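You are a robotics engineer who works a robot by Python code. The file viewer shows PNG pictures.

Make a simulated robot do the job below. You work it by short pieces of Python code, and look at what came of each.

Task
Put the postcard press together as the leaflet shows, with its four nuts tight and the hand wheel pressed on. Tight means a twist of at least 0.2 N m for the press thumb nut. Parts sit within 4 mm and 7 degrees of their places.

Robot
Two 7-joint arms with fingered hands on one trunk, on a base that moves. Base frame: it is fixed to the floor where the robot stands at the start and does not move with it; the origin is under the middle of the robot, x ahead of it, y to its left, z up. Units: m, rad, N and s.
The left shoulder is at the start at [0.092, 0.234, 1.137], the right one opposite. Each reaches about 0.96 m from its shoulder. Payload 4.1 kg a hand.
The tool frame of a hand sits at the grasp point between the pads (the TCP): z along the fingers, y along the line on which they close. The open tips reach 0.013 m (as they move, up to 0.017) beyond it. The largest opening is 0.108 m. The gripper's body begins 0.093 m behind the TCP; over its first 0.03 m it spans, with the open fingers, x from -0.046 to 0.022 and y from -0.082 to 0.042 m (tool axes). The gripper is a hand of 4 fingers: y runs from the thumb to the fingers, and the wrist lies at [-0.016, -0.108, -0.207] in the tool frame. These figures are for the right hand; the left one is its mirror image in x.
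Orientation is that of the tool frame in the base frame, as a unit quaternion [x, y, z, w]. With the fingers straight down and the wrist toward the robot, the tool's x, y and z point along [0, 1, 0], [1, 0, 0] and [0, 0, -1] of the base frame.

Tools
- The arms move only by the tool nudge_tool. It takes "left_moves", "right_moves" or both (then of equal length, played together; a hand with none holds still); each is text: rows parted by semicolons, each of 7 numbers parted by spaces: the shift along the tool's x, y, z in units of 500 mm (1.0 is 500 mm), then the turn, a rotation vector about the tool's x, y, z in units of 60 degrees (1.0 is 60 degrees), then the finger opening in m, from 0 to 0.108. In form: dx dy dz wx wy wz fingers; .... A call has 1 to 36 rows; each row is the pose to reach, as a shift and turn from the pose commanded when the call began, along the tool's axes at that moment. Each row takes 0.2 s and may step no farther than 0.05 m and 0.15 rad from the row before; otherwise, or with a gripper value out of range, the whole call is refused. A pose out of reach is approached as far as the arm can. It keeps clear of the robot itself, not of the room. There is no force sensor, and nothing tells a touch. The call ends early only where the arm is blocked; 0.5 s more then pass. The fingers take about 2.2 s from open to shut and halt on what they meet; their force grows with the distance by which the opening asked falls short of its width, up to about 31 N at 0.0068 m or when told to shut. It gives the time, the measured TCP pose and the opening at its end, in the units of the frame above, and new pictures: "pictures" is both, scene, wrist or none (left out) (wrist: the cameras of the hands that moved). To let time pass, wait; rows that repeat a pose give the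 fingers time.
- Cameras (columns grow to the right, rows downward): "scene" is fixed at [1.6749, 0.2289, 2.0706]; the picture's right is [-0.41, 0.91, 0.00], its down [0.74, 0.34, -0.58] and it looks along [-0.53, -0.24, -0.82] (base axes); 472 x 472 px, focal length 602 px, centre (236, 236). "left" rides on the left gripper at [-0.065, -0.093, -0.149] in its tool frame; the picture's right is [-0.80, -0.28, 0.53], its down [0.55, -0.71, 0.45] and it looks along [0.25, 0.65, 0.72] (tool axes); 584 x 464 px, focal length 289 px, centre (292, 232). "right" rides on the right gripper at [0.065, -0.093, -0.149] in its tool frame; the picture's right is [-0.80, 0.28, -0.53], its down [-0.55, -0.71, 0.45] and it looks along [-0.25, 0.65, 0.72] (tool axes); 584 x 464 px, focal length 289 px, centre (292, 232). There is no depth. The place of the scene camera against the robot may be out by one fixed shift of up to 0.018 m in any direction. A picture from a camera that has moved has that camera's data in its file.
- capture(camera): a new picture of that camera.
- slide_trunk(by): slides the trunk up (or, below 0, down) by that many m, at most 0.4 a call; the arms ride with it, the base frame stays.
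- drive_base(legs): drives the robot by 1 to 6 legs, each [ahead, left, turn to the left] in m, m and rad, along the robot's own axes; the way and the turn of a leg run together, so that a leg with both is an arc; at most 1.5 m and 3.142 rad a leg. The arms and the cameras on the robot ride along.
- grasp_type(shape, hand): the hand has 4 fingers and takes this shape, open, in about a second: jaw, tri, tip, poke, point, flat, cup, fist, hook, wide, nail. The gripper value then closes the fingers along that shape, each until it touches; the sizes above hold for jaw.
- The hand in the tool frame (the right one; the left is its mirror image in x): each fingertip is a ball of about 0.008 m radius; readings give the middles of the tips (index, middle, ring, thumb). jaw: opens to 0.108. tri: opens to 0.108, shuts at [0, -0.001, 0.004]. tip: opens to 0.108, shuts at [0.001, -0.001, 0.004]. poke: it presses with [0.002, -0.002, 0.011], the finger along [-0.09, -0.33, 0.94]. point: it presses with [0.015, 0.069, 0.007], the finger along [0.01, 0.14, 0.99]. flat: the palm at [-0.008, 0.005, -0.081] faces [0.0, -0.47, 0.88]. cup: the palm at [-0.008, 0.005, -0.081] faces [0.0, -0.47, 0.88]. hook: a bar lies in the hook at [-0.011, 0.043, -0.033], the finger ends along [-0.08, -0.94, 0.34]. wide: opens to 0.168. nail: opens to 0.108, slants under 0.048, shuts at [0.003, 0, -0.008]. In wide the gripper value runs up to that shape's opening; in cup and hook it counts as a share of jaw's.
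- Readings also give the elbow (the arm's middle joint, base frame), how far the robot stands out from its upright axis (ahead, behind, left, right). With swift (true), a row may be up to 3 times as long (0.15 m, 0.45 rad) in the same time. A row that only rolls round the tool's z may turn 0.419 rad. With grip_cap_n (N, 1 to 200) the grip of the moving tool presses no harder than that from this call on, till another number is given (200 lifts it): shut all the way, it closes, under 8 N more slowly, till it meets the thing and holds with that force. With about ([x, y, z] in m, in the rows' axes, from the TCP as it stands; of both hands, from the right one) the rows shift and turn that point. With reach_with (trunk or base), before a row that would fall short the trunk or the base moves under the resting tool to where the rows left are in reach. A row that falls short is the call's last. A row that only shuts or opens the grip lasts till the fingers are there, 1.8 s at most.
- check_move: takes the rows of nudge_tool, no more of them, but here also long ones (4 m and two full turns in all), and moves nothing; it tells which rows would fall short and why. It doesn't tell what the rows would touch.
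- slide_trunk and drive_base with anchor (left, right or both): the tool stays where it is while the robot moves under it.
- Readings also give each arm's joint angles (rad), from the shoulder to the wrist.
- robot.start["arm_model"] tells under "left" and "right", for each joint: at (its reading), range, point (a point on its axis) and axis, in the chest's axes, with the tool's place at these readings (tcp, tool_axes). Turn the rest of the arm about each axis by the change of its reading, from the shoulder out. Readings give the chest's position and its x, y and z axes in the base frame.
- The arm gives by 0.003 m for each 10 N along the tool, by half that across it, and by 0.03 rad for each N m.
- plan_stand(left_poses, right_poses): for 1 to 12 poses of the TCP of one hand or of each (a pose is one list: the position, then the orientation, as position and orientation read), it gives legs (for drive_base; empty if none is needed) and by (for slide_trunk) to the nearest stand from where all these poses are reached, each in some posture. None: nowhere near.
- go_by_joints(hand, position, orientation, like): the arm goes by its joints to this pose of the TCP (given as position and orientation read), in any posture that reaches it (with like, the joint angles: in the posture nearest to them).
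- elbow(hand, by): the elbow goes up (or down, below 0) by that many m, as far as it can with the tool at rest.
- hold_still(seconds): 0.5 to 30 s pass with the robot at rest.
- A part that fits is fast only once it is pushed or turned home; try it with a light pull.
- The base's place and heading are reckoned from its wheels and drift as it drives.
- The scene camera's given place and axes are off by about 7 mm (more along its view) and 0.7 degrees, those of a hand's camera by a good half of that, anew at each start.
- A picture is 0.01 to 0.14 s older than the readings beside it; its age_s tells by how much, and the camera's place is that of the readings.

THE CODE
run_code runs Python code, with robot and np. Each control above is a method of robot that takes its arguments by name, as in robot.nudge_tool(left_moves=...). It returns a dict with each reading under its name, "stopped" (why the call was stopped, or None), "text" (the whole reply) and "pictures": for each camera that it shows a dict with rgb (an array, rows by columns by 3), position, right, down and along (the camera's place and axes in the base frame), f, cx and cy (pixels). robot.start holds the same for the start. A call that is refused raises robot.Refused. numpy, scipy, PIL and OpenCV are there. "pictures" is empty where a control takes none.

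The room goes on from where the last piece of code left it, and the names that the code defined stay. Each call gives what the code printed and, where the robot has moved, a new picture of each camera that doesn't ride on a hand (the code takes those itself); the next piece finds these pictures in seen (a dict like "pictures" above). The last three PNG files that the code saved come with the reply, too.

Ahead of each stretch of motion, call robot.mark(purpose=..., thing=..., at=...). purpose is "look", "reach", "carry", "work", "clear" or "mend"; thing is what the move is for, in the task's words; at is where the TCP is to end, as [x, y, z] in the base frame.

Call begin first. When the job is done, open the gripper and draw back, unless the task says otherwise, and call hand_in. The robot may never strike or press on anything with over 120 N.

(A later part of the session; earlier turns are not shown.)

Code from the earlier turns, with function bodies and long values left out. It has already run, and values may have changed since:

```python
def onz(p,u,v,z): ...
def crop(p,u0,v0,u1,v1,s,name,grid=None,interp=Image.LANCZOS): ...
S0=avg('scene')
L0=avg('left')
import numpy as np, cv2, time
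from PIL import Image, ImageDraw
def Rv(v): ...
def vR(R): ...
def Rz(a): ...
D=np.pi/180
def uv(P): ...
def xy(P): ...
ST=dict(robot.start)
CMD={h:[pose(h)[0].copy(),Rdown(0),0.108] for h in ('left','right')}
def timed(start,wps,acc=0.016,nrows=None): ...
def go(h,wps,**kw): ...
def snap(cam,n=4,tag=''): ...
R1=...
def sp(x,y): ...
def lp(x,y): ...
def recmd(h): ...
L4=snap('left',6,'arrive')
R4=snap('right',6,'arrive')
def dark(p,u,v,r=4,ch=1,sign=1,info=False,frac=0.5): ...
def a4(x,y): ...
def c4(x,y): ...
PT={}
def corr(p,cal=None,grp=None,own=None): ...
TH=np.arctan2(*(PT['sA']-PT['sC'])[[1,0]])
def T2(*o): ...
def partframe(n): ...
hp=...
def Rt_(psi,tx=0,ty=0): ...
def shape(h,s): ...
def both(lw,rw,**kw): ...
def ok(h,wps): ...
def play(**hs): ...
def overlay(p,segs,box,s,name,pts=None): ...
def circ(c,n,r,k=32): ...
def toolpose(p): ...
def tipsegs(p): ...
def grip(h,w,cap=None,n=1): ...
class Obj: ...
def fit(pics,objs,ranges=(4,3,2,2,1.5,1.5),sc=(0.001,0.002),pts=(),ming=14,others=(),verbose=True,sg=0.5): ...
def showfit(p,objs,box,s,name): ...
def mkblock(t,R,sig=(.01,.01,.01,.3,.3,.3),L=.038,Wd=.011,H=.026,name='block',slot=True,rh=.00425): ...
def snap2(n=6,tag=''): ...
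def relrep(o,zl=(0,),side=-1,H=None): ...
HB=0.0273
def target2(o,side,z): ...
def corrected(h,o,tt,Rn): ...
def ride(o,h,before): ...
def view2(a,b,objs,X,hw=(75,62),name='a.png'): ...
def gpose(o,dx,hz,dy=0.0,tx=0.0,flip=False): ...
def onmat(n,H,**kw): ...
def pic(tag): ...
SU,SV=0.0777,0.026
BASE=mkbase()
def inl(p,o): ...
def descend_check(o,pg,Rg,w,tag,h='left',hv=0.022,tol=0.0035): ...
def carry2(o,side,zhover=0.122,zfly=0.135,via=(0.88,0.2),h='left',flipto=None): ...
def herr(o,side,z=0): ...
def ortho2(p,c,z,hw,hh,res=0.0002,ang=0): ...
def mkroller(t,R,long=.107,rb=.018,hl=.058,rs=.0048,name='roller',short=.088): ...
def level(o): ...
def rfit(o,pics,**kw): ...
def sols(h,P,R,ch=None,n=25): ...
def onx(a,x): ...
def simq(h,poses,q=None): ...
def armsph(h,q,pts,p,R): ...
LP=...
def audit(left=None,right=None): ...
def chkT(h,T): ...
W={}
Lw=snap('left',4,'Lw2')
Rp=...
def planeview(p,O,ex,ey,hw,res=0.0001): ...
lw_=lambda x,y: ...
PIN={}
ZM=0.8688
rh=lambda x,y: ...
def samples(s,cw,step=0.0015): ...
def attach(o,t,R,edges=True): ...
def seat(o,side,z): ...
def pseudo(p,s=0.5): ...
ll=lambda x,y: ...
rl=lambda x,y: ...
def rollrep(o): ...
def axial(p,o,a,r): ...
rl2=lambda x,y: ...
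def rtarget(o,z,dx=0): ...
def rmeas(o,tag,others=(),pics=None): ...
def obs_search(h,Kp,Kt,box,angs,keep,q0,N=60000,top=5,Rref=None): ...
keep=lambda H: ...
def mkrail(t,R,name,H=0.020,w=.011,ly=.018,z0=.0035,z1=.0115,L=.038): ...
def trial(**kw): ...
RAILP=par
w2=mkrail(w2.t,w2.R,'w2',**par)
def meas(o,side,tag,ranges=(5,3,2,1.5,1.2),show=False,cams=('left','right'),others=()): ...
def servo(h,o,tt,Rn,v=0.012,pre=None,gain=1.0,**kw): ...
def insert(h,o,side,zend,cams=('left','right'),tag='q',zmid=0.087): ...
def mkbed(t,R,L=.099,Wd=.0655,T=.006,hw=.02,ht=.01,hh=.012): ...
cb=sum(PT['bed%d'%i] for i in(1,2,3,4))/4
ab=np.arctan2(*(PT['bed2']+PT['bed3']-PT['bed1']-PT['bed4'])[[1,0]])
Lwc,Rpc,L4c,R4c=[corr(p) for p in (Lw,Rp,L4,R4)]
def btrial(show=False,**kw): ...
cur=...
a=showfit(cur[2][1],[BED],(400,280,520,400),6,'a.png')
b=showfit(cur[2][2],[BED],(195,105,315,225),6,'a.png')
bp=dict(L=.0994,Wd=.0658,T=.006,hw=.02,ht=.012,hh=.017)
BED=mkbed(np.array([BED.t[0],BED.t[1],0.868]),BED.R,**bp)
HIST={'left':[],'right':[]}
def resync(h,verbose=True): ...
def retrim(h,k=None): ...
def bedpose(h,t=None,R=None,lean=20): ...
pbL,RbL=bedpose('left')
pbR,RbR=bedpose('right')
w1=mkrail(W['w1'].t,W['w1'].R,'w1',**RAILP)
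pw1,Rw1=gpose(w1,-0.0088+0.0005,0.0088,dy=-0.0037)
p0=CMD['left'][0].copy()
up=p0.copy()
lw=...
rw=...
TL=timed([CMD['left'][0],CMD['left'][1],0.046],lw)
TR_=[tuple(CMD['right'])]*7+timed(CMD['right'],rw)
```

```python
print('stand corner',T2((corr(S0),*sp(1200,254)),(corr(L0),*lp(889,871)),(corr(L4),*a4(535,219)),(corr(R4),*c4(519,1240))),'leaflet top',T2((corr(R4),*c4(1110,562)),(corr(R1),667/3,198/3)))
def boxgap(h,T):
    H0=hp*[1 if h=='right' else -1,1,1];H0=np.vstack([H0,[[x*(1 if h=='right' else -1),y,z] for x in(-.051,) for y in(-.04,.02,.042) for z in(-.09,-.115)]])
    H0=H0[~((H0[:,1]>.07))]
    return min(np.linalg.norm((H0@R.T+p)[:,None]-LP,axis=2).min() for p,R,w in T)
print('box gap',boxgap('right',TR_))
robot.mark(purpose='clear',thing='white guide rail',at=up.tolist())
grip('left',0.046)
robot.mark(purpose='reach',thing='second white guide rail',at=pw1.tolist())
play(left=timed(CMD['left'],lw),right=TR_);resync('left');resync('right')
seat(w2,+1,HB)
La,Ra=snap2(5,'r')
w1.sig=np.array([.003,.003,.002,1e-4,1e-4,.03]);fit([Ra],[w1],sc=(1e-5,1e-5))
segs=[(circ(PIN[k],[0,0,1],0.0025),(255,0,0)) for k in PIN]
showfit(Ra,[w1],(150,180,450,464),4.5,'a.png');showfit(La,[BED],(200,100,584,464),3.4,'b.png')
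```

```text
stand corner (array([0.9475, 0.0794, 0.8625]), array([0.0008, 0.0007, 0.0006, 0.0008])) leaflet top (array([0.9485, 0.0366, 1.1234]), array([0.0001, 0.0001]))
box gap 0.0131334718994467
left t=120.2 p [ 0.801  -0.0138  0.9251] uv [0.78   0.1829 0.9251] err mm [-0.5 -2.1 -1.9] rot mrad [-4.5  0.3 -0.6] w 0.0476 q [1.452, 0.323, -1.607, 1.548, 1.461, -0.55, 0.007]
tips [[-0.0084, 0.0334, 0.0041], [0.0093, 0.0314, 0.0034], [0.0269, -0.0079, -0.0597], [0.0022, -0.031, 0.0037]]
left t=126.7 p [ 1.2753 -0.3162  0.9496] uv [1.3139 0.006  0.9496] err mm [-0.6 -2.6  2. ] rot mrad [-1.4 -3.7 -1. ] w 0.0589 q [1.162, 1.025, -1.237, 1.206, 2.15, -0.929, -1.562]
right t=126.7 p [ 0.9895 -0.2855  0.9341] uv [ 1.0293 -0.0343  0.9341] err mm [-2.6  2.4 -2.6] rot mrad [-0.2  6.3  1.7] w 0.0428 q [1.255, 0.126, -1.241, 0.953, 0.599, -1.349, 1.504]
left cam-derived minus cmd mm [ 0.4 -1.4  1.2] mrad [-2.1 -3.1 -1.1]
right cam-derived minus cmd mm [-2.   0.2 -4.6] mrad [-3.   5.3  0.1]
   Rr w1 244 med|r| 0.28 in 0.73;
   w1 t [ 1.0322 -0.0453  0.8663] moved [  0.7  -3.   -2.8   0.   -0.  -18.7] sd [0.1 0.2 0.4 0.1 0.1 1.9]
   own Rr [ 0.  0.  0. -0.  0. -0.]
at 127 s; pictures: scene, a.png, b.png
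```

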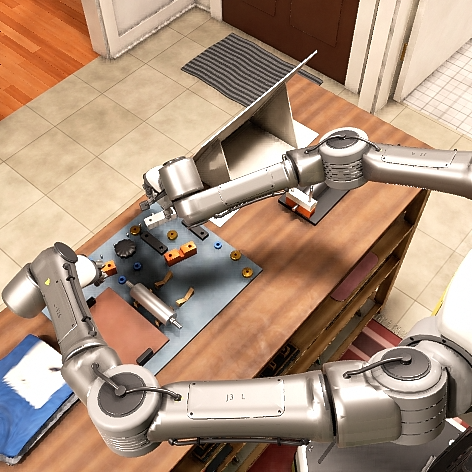

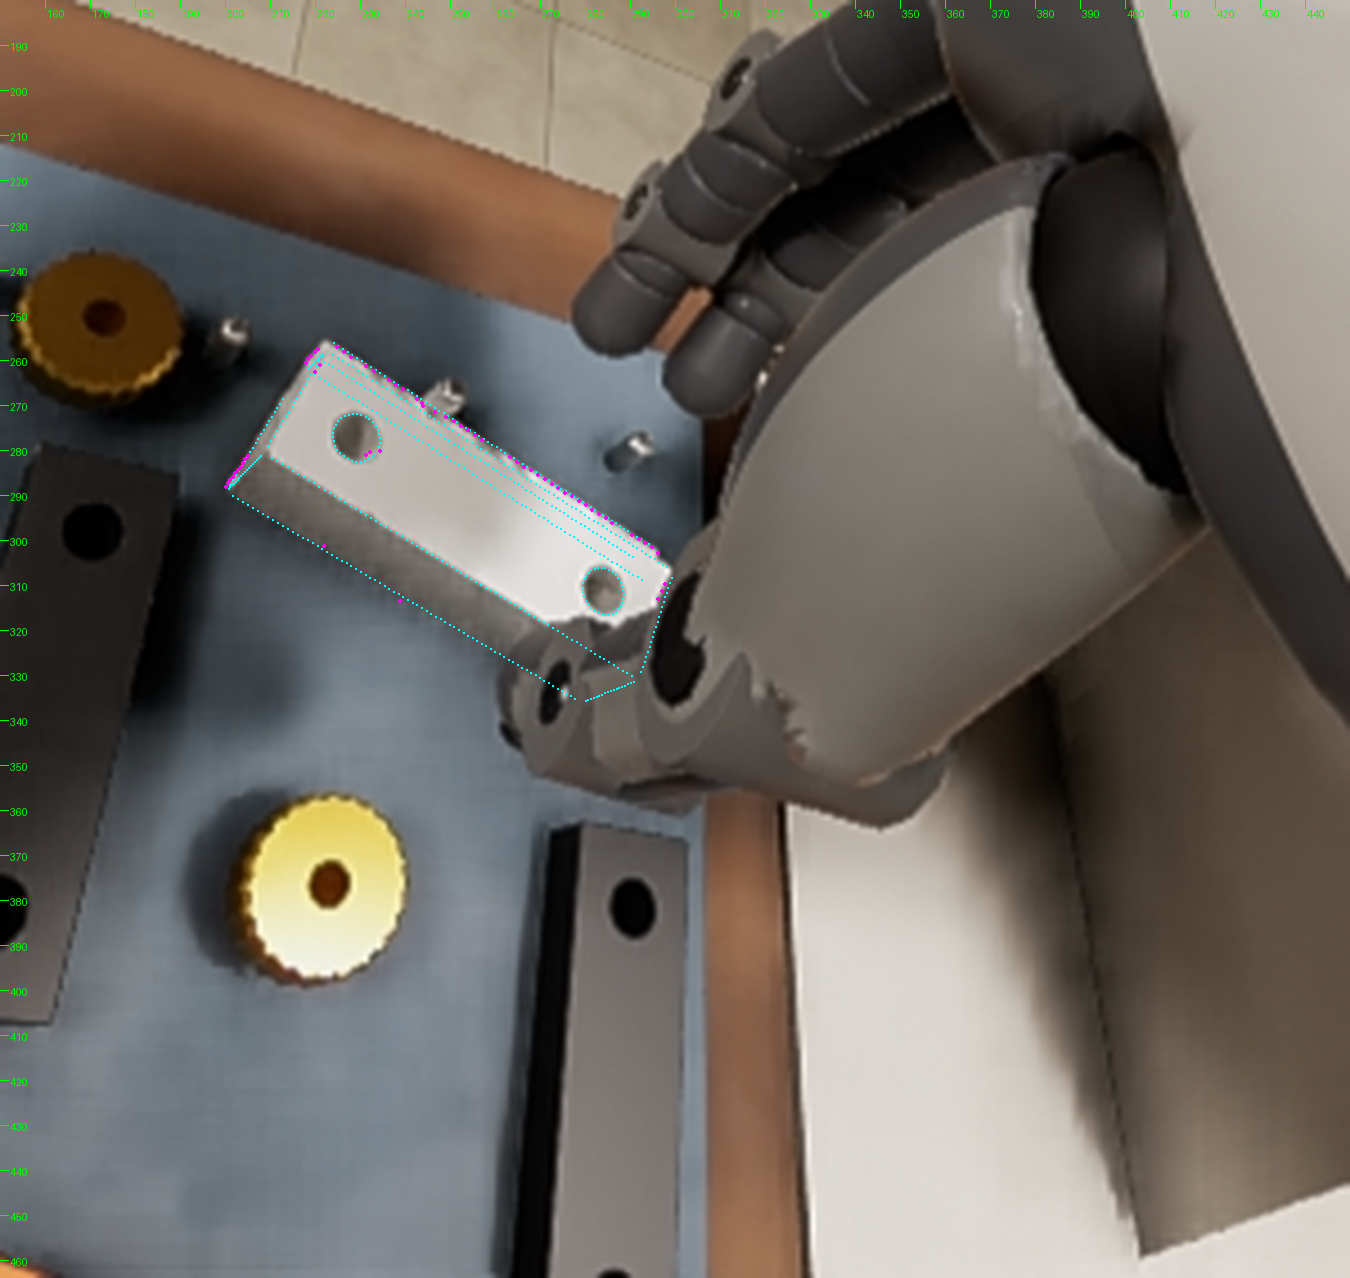

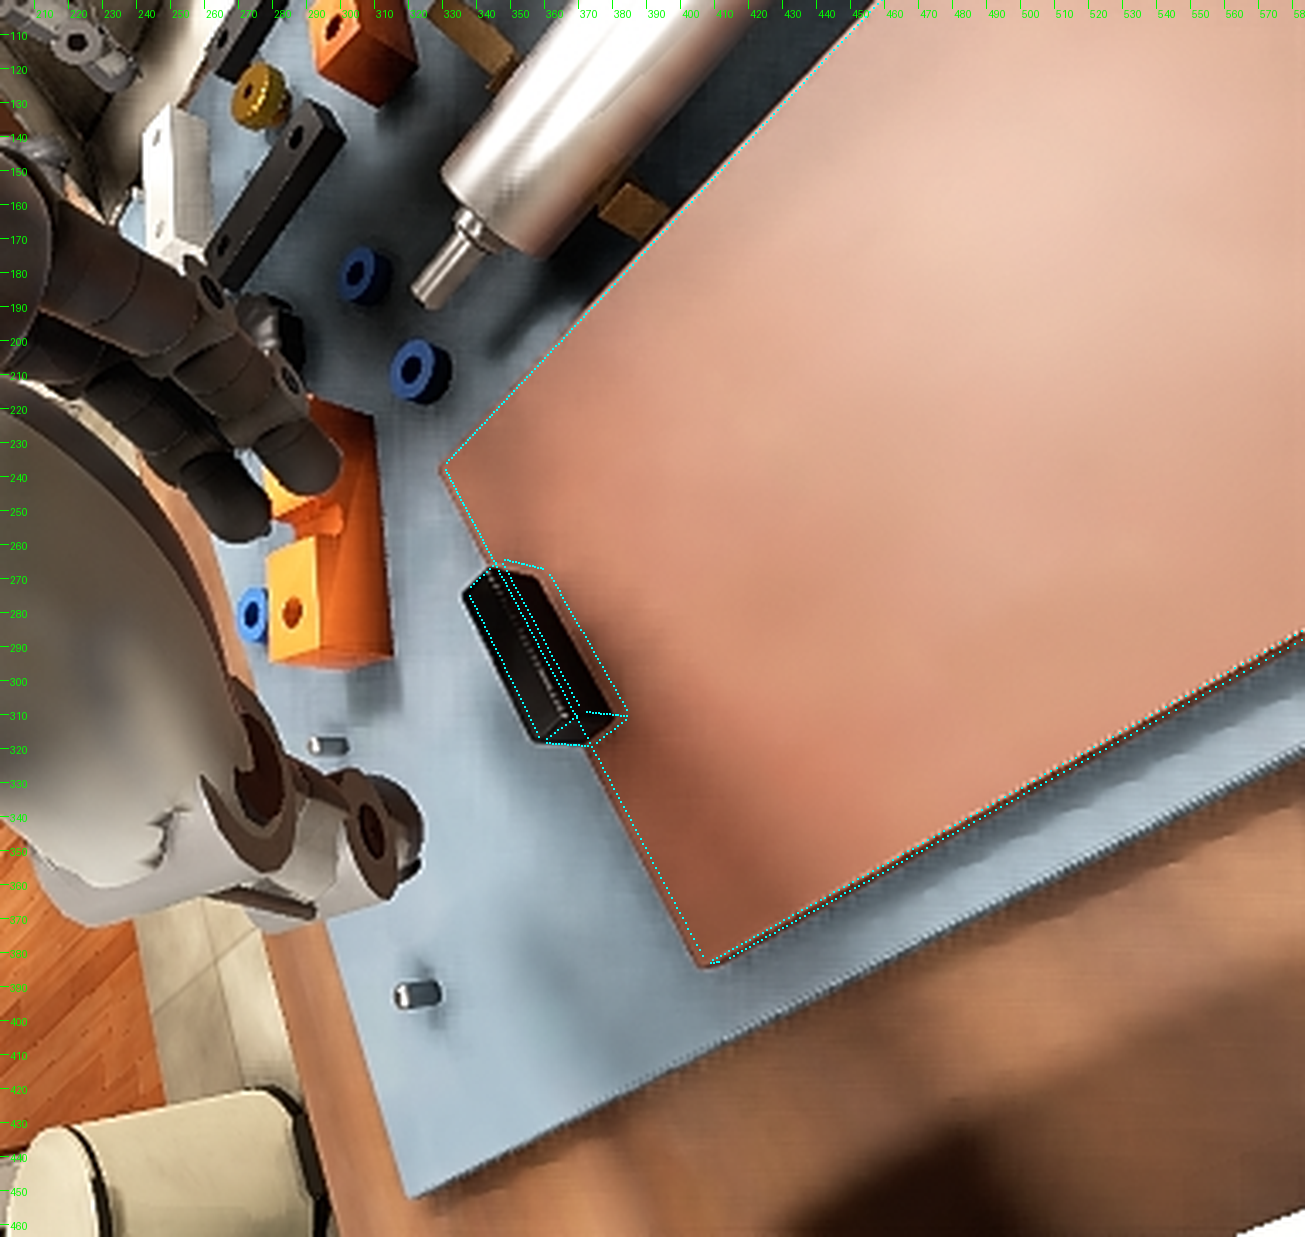

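```python
import inspect
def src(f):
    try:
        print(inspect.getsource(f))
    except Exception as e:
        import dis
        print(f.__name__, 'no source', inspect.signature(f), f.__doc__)
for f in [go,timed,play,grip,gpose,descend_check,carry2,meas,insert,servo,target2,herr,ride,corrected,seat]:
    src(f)
```

```text
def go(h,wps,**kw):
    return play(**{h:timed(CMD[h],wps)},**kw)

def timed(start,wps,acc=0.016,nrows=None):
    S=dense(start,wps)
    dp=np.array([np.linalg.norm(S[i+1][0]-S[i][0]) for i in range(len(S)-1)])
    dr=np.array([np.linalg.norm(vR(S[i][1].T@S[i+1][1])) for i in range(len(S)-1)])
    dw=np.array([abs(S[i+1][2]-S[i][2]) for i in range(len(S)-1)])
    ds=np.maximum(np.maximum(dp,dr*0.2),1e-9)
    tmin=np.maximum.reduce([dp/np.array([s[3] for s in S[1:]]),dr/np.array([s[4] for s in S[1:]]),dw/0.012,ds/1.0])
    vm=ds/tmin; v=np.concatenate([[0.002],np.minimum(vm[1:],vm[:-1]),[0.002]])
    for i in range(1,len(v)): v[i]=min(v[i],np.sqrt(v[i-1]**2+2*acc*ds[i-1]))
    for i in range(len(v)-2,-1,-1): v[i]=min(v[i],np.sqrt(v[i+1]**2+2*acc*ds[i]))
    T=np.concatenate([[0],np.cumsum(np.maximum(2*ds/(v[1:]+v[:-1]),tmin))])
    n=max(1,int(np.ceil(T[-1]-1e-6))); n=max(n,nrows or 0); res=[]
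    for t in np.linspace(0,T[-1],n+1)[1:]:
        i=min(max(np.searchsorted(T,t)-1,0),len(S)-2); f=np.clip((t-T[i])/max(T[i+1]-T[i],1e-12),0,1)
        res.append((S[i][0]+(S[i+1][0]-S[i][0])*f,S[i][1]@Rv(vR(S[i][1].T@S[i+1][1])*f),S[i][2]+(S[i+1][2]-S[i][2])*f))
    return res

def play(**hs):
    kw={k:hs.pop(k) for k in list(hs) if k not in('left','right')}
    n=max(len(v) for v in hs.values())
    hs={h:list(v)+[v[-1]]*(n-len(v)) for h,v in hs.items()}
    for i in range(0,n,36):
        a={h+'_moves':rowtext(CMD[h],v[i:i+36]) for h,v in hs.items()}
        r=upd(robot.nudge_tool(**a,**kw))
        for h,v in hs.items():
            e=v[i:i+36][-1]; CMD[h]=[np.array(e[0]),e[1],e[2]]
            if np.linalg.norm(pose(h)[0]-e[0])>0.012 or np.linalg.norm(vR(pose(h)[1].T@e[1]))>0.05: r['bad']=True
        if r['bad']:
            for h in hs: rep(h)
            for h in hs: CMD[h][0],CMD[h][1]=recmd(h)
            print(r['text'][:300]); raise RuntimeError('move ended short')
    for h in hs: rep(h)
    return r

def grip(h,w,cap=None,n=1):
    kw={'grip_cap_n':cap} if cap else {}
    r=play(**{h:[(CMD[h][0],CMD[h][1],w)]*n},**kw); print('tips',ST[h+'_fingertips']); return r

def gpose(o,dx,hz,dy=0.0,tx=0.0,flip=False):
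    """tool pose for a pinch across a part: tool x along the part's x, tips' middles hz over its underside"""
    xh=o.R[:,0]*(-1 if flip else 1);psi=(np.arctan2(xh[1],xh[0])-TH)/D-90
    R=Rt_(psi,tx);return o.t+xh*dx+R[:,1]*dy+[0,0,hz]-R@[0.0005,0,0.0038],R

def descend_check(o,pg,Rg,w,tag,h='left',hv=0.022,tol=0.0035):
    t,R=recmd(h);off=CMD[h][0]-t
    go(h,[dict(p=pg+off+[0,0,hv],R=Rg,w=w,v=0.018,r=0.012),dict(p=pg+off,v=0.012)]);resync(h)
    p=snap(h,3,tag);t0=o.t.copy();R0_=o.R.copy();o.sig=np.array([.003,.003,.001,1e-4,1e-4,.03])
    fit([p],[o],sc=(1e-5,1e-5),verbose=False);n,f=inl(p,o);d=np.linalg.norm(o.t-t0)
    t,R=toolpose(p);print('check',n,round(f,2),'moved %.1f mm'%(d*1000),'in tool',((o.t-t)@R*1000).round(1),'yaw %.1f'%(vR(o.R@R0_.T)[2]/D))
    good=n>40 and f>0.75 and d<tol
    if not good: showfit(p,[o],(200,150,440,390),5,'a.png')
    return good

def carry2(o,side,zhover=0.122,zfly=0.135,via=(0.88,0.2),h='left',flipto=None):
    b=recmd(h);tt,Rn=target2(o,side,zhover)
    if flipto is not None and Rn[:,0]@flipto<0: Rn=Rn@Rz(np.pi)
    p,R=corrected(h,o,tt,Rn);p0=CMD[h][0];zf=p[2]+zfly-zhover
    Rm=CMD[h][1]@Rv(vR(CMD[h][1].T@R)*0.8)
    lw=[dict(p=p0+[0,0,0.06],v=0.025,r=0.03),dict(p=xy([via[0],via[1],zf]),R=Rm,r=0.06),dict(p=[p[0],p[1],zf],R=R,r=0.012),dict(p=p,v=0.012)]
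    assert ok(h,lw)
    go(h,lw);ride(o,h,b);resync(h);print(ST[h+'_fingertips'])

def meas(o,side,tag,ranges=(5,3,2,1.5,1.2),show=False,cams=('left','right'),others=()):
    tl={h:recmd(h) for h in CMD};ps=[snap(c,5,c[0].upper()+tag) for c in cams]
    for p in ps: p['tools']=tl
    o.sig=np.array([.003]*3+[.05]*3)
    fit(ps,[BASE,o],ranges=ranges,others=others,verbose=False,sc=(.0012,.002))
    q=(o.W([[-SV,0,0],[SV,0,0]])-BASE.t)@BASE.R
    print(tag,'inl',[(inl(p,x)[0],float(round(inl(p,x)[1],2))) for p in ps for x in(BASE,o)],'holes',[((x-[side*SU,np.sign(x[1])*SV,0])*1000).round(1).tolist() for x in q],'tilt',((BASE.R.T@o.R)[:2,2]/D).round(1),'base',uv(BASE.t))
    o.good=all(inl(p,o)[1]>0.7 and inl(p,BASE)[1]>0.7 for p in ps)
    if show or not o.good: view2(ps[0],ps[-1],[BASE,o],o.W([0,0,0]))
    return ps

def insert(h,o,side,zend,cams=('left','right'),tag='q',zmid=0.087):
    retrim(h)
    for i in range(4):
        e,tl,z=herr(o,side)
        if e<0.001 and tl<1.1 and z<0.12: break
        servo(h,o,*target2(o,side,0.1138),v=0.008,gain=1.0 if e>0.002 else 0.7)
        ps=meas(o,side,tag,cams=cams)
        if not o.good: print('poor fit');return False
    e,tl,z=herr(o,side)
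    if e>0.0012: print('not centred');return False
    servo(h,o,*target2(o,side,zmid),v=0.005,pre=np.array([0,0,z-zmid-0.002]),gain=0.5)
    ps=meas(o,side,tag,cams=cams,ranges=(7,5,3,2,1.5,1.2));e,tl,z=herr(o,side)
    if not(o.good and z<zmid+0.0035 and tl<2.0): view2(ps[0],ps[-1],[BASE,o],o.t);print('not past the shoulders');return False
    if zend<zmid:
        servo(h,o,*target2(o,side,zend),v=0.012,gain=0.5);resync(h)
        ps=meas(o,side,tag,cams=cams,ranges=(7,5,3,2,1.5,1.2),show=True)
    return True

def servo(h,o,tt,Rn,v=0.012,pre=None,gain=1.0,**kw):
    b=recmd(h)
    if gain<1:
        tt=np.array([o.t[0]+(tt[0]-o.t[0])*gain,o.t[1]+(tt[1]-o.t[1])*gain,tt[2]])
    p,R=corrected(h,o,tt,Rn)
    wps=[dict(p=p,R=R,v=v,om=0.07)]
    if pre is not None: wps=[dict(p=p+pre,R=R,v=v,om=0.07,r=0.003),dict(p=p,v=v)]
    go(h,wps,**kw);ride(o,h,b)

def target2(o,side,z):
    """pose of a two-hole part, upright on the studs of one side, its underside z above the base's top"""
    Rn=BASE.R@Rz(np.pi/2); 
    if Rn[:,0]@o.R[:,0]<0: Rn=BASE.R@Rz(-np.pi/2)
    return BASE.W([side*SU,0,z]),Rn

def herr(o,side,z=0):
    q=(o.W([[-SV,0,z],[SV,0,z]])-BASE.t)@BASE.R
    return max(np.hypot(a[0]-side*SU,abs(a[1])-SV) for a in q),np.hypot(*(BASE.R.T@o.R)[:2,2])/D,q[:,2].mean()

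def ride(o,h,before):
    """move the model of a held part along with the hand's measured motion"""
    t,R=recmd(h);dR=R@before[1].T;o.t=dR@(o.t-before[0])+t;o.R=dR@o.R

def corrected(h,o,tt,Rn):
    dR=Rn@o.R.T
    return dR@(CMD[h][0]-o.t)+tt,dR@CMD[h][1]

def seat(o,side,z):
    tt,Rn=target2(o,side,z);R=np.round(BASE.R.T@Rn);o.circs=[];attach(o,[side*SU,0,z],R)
at 127 s; pictures: none, as the robot has not moved
```

```python
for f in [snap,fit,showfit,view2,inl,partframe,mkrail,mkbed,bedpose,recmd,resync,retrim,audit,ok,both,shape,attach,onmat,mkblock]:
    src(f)
print(RAILP)
ps=[snap('right',3,'r0'),snap('left',3,'l0'),snap('scene',3,'s0')]
from PIL import Image
for p,n in zip(ps,'abc'):
    Image.fromarray(p['rgb'].astype(np.uint8)).resize((p['rgb'].shape[1]*2,p['rgb'].shape[0]*2),Image.LANCZOS).save(n+'.png')
```

```text
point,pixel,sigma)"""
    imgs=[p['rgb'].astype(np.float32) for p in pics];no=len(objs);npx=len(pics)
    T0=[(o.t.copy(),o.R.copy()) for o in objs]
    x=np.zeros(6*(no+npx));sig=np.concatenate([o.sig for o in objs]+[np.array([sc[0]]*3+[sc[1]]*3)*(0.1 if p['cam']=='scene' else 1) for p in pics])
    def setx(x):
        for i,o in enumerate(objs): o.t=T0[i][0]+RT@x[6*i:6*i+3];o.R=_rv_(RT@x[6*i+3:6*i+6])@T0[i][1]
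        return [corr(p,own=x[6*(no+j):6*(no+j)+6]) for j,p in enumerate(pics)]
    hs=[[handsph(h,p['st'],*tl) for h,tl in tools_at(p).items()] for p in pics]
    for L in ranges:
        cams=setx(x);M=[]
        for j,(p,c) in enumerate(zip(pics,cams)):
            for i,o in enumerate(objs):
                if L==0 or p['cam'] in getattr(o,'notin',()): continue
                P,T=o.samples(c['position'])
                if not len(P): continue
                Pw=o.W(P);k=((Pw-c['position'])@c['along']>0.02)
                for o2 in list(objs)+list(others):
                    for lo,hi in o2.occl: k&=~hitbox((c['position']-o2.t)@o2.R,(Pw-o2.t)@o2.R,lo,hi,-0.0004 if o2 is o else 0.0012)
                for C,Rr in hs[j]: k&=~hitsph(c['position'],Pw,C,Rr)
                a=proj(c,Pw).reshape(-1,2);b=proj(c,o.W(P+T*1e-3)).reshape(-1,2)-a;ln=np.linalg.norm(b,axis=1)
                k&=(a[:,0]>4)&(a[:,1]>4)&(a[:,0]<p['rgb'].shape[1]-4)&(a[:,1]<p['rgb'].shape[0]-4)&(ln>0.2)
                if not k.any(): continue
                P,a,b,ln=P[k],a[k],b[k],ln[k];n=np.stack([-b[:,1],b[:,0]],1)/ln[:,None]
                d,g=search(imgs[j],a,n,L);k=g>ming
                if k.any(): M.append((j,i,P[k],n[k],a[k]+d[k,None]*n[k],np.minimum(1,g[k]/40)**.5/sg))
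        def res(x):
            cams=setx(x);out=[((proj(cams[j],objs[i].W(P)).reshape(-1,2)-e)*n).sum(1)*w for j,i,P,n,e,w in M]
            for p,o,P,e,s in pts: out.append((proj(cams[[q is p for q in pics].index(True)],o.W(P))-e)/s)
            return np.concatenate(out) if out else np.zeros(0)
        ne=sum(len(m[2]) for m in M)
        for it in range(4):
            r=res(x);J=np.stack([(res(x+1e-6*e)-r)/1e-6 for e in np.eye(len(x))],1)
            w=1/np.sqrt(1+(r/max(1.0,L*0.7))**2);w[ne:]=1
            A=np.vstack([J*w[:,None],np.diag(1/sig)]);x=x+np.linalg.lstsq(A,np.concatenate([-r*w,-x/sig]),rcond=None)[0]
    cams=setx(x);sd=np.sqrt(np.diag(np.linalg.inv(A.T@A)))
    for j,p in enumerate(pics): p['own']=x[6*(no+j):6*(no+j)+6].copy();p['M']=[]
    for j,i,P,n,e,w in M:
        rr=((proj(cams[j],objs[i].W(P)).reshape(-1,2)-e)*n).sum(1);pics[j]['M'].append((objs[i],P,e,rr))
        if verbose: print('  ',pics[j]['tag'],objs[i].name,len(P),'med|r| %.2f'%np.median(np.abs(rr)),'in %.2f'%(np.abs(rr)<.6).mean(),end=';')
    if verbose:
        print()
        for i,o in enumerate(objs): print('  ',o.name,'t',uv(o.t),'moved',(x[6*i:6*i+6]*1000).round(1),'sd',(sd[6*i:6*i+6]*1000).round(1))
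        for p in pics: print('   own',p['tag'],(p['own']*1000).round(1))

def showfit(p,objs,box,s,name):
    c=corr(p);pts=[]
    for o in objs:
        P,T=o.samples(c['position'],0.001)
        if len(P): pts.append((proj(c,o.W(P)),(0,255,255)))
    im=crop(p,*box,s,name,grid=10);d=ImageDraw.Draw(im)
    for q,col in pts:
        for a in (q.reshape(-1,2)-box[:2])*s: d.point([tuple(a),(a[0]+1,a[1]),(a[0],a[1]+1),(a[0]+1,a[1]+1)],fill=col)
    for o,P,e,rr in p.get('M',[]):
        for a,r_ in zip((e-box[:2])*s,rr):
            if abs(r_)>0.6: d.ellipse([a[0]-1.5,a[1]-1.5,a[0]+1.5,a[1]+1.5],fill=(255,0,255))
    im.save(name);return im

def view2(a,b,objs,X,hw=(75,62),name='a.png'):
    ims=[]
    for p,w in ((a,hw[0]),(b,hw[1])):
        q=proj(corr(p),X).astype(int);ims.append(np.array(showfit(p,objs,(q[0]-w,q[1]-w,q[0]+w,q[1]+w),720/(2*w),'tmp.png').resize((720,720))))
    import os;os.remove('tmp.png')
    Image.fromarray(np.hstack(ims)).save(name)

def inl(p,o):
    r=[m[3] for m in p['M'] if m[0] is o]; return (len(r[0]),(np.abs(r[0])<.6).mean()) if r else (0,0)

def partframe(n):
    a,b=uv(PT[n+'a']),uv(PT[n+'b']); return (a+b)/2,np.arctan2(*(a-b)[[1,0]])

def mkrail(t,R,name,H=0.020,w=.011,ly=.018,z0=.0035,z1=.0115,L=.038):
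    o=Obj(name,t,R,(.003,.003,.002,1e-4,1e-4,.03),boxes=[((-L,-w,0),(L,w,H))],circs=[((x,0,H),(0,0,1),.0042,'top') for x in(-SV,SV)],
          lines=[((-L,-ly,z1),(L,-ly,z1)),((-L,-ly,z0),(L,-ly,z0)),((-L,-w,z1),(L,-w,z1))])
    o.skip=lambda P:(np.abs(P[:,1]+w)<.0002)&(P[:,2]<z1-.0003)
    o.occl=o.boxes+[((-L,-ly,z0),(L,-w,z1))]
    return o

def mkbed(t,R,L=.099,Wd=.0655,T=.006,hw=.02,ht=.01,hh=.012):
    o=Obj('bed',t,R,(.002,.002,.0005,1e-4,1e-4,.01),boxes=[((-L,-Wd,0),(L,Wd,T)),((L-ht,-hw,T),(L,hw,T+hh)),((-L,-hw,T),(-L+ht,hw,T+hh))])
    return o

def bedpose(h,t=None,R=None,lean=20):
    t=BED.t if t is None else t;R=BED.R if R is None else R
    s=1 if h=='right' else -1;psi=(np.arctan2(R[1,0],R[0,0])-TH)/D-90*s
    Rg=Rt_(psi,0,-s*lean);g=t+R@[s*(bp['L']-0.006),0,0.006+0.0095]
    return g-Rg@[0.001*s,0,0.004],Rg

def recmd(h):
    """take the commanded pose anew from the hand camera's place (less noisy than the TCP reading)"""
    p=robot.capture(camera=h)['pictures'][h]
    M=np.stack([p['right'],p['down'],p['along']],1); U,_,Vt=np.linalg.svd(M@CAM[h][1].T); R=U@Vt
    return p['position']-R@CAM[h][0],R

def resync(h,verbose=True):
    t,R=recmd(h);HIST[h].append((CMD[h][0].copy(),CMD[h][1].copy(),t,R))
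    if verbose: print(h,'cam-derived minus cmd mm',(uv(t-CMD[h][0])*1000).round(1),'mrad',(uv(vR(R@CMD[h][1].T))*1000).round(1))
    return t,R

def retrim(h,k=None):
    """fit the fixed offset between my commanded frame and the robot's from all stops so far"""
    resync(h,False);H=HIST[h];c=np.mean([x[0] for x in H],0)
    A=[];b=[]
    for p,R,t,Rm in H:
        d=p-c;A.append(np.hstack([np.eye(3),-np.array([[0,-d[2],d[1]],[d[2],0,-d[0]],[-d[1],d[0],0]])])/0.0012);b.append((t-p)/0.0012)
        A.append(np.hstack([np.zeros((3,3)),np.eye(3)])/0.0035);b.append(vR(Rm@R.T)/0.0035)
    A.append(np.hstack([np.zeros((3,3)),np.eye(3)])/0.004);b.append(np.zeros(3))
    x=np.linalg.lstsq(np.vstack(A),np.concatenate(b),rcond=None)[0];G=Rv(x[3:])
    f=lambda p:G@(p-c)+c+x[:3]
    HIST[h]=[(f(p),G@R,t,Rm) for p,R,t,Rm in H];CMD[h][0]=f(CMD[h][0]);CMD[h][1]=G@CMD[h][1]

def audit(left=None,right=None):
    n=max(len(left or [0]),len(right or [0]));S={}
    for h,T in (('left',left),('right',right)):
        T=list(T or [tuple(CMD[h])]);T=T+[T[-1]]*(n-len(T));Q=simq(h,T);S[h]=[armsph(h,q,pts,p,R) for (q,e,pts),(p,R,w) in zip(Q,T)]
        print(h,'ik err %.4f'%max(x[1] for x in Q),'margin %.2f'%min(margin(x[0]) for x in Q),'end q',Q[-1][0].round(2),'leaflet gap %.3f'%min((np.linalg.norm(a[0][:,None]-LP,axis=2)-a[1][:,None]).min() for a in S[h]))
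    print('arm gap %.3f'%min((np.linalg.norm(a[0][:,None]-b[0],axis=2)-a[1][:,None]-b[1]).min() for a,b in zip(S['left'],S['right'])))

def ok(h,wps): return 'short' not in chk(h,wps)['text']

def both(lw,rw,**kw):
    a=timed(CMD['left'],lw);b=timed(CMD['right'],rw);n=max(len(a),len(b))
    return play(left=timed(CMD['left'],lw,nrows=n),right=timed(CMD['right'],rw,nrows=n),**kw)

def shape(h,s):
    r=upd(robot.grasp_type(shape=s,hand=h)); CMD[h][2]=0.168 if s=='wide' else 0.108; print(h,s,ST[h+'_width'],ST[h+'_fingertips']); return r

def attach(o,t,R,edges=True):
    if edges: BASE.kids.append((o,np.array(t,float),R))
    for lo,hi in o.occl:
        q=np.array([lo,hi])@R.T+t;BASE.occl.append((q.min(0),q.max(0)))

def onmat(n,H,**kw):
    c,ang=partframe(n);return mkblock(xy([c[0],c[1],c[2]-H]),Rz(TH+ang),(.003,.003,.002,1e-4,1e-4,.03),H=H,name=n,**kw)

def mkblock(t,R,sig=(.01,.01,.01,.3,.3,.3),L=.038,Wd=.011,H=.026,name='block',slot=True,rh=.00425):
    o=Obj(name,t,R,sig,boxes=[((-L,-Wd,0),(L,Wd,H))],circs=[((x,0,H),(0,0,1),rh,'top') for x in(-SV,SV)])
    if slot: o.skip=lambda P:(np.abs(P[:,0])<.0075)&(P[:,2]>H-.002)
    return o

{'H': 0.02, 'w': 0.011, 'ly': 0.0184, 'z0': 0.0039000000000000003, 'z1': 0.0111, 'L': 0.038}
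at 127 s; pictures: a.png, b.png, c.png
```

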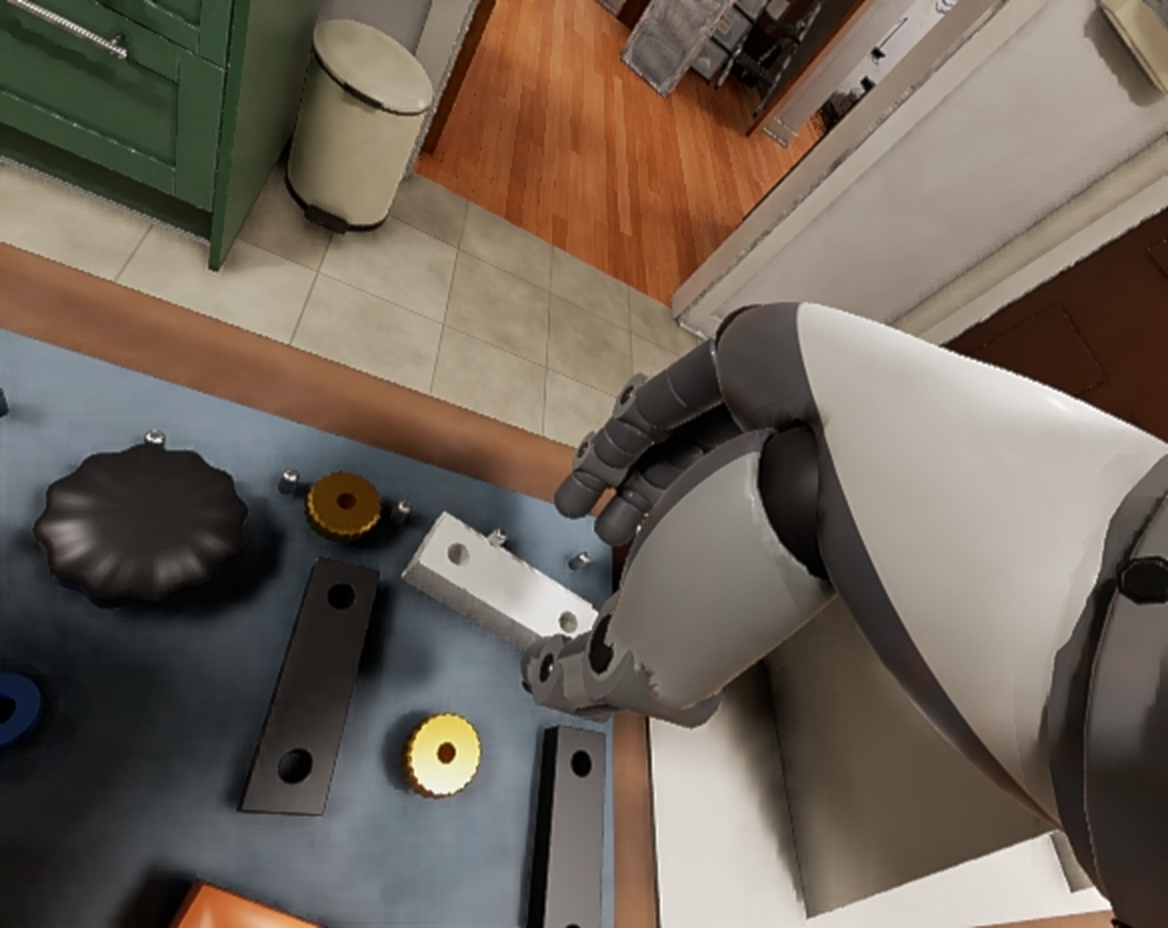

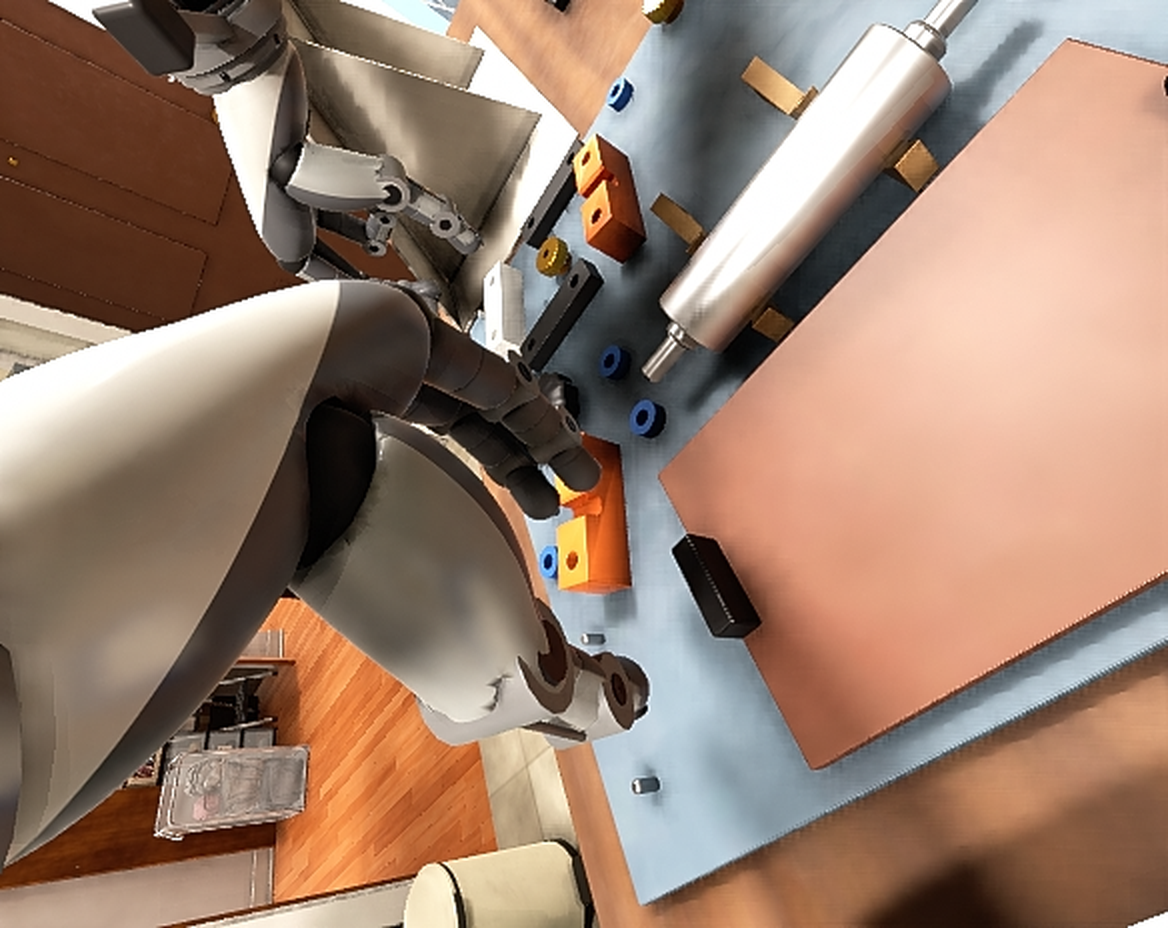

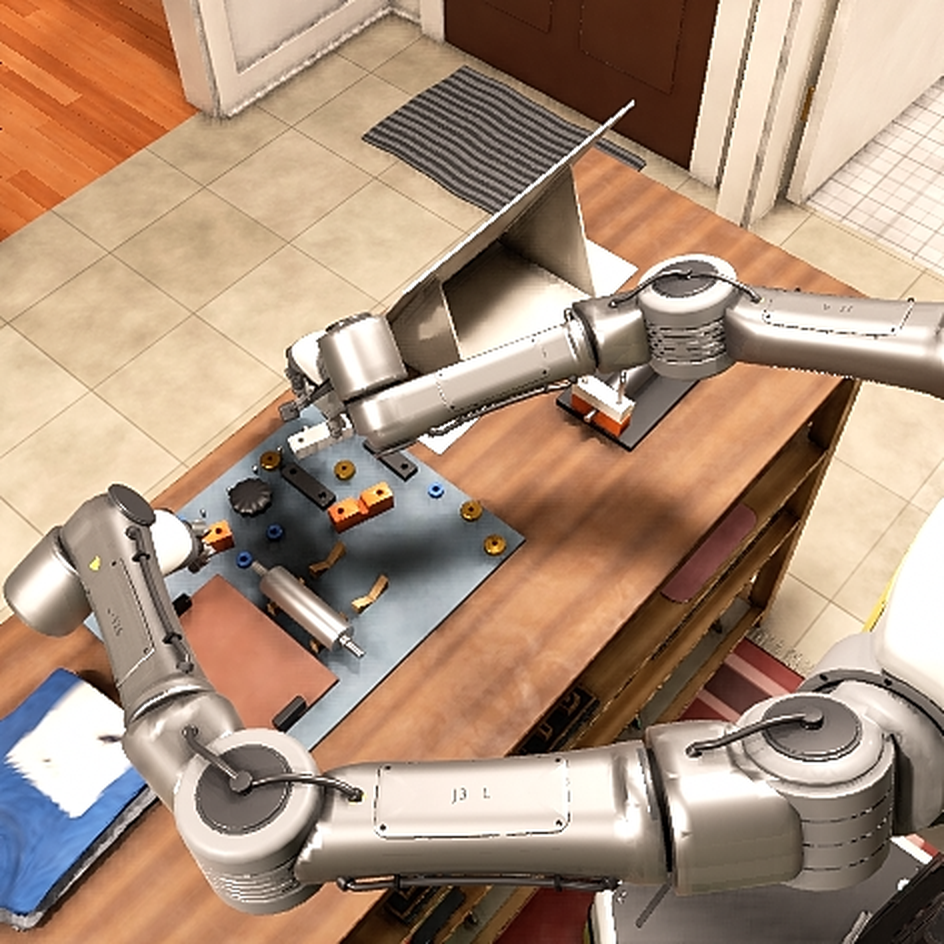

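```python
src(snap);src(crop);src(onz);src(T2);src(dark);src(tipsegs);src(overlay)
pr,pl,psc=ps
c,ang=partframe('w1');print(c,ang/D, uv(w1.t), (np.arctan2(w1.R[1,0],w1.R[0,0])-TH)/D)
for q in [(457.5/2,553/2),(569/2,622/2)]:
    print(uv(onz(corr(pr),np.array(q),c[2])))
print(uv(PT['w1a']),uv(PT['w1b']))
crop(pr,185,240,315,340,8,'a.png',grid=10)
crop(pl,220,110,300,200,10,'b.png',grid=10)
```

```text
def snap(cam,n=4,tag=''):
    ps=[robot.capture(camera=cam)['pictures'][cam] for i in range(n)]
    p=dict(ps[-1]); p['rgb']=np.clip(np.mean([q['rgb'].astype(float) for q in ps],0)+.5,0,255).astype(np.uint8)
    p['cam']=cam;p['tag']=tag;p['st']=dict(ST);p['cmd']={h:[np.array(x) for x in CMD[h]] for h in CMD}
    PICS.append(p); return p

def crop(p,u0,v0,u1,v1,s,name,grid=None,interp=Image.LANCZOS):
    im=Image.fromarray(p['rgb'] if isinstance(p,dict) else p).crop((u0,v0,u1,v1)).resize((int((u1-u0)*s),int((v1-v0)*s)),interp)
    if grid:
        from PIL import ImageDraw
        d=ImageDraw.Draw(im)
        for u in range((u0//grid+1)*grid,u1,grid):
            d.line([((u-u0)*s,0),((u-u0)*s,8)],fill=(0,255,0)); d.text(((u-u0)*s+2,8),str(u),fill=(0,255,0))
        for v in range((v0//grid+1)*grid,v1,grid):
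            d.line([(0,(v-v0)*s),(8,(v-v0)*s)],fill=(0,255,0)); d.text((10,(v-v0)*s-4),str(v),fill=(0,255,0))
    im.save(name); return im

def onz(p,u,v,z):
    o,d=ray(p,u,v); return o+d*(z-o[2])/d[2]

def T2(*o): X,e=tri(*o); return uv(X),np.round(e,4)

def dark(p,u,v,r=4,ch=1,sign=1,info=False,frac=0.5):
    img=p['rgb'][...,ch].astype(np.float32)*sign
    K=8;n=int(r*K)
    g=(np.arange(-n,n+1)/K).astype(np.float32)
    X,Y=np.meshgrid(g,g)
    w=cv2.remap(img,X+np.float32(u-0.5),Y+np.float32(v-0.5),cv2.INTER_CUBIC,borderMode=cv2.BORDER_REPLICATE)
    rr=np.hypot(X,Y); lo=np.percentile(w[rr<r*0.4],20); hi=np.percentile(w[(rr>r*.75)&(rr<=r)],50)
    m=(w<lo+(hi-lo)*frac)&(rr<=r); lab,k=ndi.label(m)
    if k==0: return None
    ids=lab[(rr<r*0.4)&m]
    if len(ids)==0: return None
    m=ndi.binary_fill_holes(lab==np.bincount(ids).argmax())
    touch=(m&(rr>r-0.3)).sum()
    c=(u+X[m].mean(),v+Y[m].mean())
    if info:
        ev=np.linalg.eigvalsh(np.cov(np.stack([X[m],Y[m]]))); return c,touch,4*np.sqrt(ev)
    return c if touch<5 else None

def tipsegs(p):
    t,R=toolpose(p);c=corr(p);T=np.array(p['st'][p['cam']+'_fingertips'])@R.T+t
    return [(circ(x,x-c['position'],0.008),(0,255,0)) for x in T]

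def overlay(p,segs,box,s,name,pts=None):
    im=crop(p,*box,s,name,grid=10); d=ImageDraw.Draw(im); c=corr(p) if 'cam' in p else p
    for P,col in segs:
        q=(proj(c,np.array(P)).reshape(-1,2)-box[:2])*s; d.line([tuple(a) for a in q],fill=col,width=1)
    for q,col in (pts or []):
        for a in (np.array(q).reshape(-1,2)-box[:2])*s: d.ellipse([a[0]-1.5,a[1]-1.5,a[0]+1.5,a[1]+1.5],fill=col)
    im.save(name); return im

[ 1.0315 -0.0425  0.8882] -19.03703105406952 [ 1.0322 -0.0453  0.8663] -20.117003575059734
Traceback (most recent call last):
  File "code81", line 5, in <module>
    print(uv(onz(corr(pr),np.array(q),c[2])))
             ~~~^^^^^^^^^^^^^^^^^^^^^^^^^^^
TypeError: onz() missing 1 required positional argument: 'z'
at 127 s; pictures: none, as the robot has not moved
```

```python
for q in [(457.5/2,553/2),(569/2,622/2)]:
    print(uv(onz(corr(pr),*q,c[2])), dark(pr,*q,r=8))
print(uv(PT['w1a']),uv(PT['w1b']))
def mk_w1():
    return mkrail(xy([c[0],c[1],ZM+0.0003]),w1.R if False else Rz(TH+ang+(0 if np.cos(ang-(np.arctan2(w1.R[1,0],w1.R[0,0])-TH))>0 else np.pi)),'w1',**RAILP)
w1n=mk_w1();print(uv(-w1n.R[:,1]),uv(-w1.R[:,1]))
showfit(pr,[w1n],(185,240,315,340),8,'a.png')
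showfit(pl,[w1n],(220,110,300,200),10,'b.png')
```

```text
[ 1.0577 -0.0539  0.8882] (np.float32(228.2251), np.float32(276.794))
[ 1.0085 -0.036   0.8882] (np.float32(284.04303), np.float32(311.17215))
[ 1.056  -0.051   0.8882] [ 1.0069 -0.034   0.8882]
[-0.3262 -0.9453  0.    ] [-0.3439 -0.939  -0.    ]
at 127 s; pictures: a.png, b.png
```

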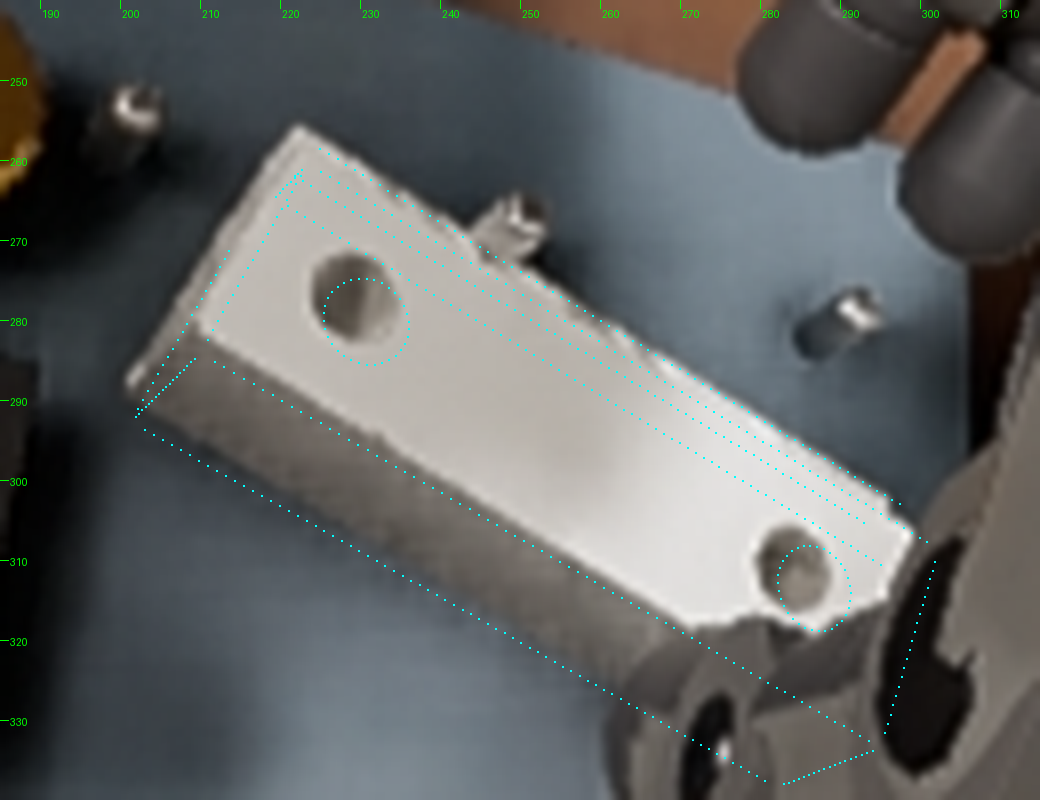

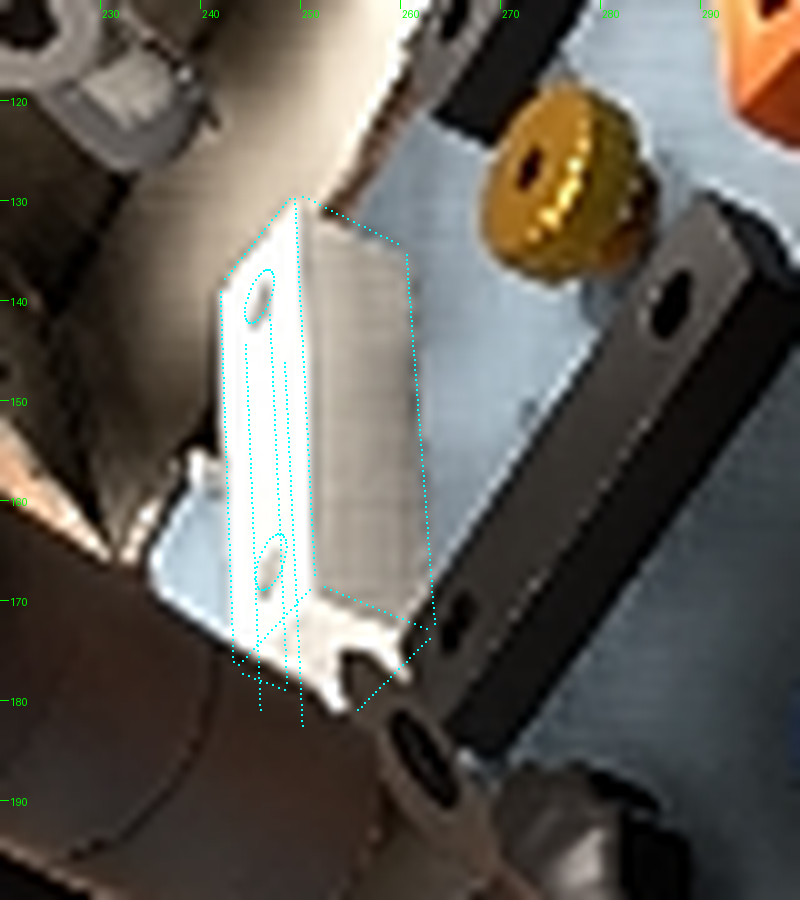

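```python
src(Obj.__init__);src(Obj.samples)
w1=mk_w1();LINES_W=w1.lines;w1.lines=[]
w1.t=xy([1.033,-0.0448,ZM+0.0003]);w1.sig=np.array([.003,.003,.001,1e-4,1e-4,.03])
fit([pr],[w1],ranges=(2,1.5,1.2),sc=(1e-5,1e-5))
print((np.arctan2(w1.R[1,0],w1.R[0,0])-TH)/D)
showfit(pr,[w1],(185,240,315,340),8,'a.png')
t,R=toolpose(pr);print('tool',uv(t),'rail in tool',((w1.t-t)@R*1000).round(1))
print('old plan',uv(pw1))
pw1n,Rw1n=gpose(w1,-0.0083,0.0088,dy=-0.0037);print(uv(pw1n),(vR(Rw1n@Rw1.T)/D).round(1))
print(ST['right_fingertips'],ST['right_width'])
for q in [(202,253.5),(250.5,266.5),(292,278.5)]:
    X=onz(corr(pr),*q,ZM+0.010);print(uv(X),((X-w1.t)@w1.R*1000).round(1))
```

```text
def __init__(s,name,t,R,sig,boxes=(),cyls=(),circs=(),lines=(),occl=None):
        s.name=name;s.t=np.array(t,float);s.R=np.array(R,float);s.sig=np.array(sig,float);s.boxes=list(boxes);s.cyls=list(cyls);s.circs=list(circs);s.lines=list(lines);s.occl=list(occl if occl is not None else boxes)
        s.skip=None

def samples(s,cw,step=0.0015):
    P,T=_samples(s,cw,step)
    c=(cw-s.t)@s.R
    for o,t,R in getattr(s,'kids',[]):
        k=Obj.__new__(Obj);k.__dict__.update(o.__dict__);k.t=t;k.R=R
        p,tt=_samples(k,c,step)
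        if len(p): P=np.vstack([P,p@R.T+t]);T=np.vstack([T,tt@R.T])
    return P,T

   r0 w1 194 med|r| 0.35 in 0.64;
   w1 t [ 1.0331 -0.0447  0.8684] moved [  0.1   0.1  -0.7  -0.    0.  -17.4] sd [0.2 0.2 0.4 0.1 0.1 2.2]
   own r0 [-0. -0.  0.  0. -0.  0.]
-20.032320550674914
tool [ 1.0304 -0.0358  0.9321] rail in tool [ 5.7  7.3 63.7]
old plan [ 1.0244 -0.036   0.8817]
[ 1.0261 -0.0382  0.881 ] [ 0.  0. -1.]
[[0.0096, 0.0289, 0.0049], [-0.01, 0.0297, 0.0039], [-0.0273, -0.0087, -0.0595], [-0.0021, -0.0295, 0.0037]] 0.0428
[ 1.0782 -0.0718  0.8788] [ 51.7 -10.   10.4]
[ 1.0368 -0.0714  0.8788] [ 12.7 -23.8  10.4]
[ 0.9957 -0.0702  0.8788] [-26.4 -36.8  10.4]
at 127 s; pictures: a.png
```

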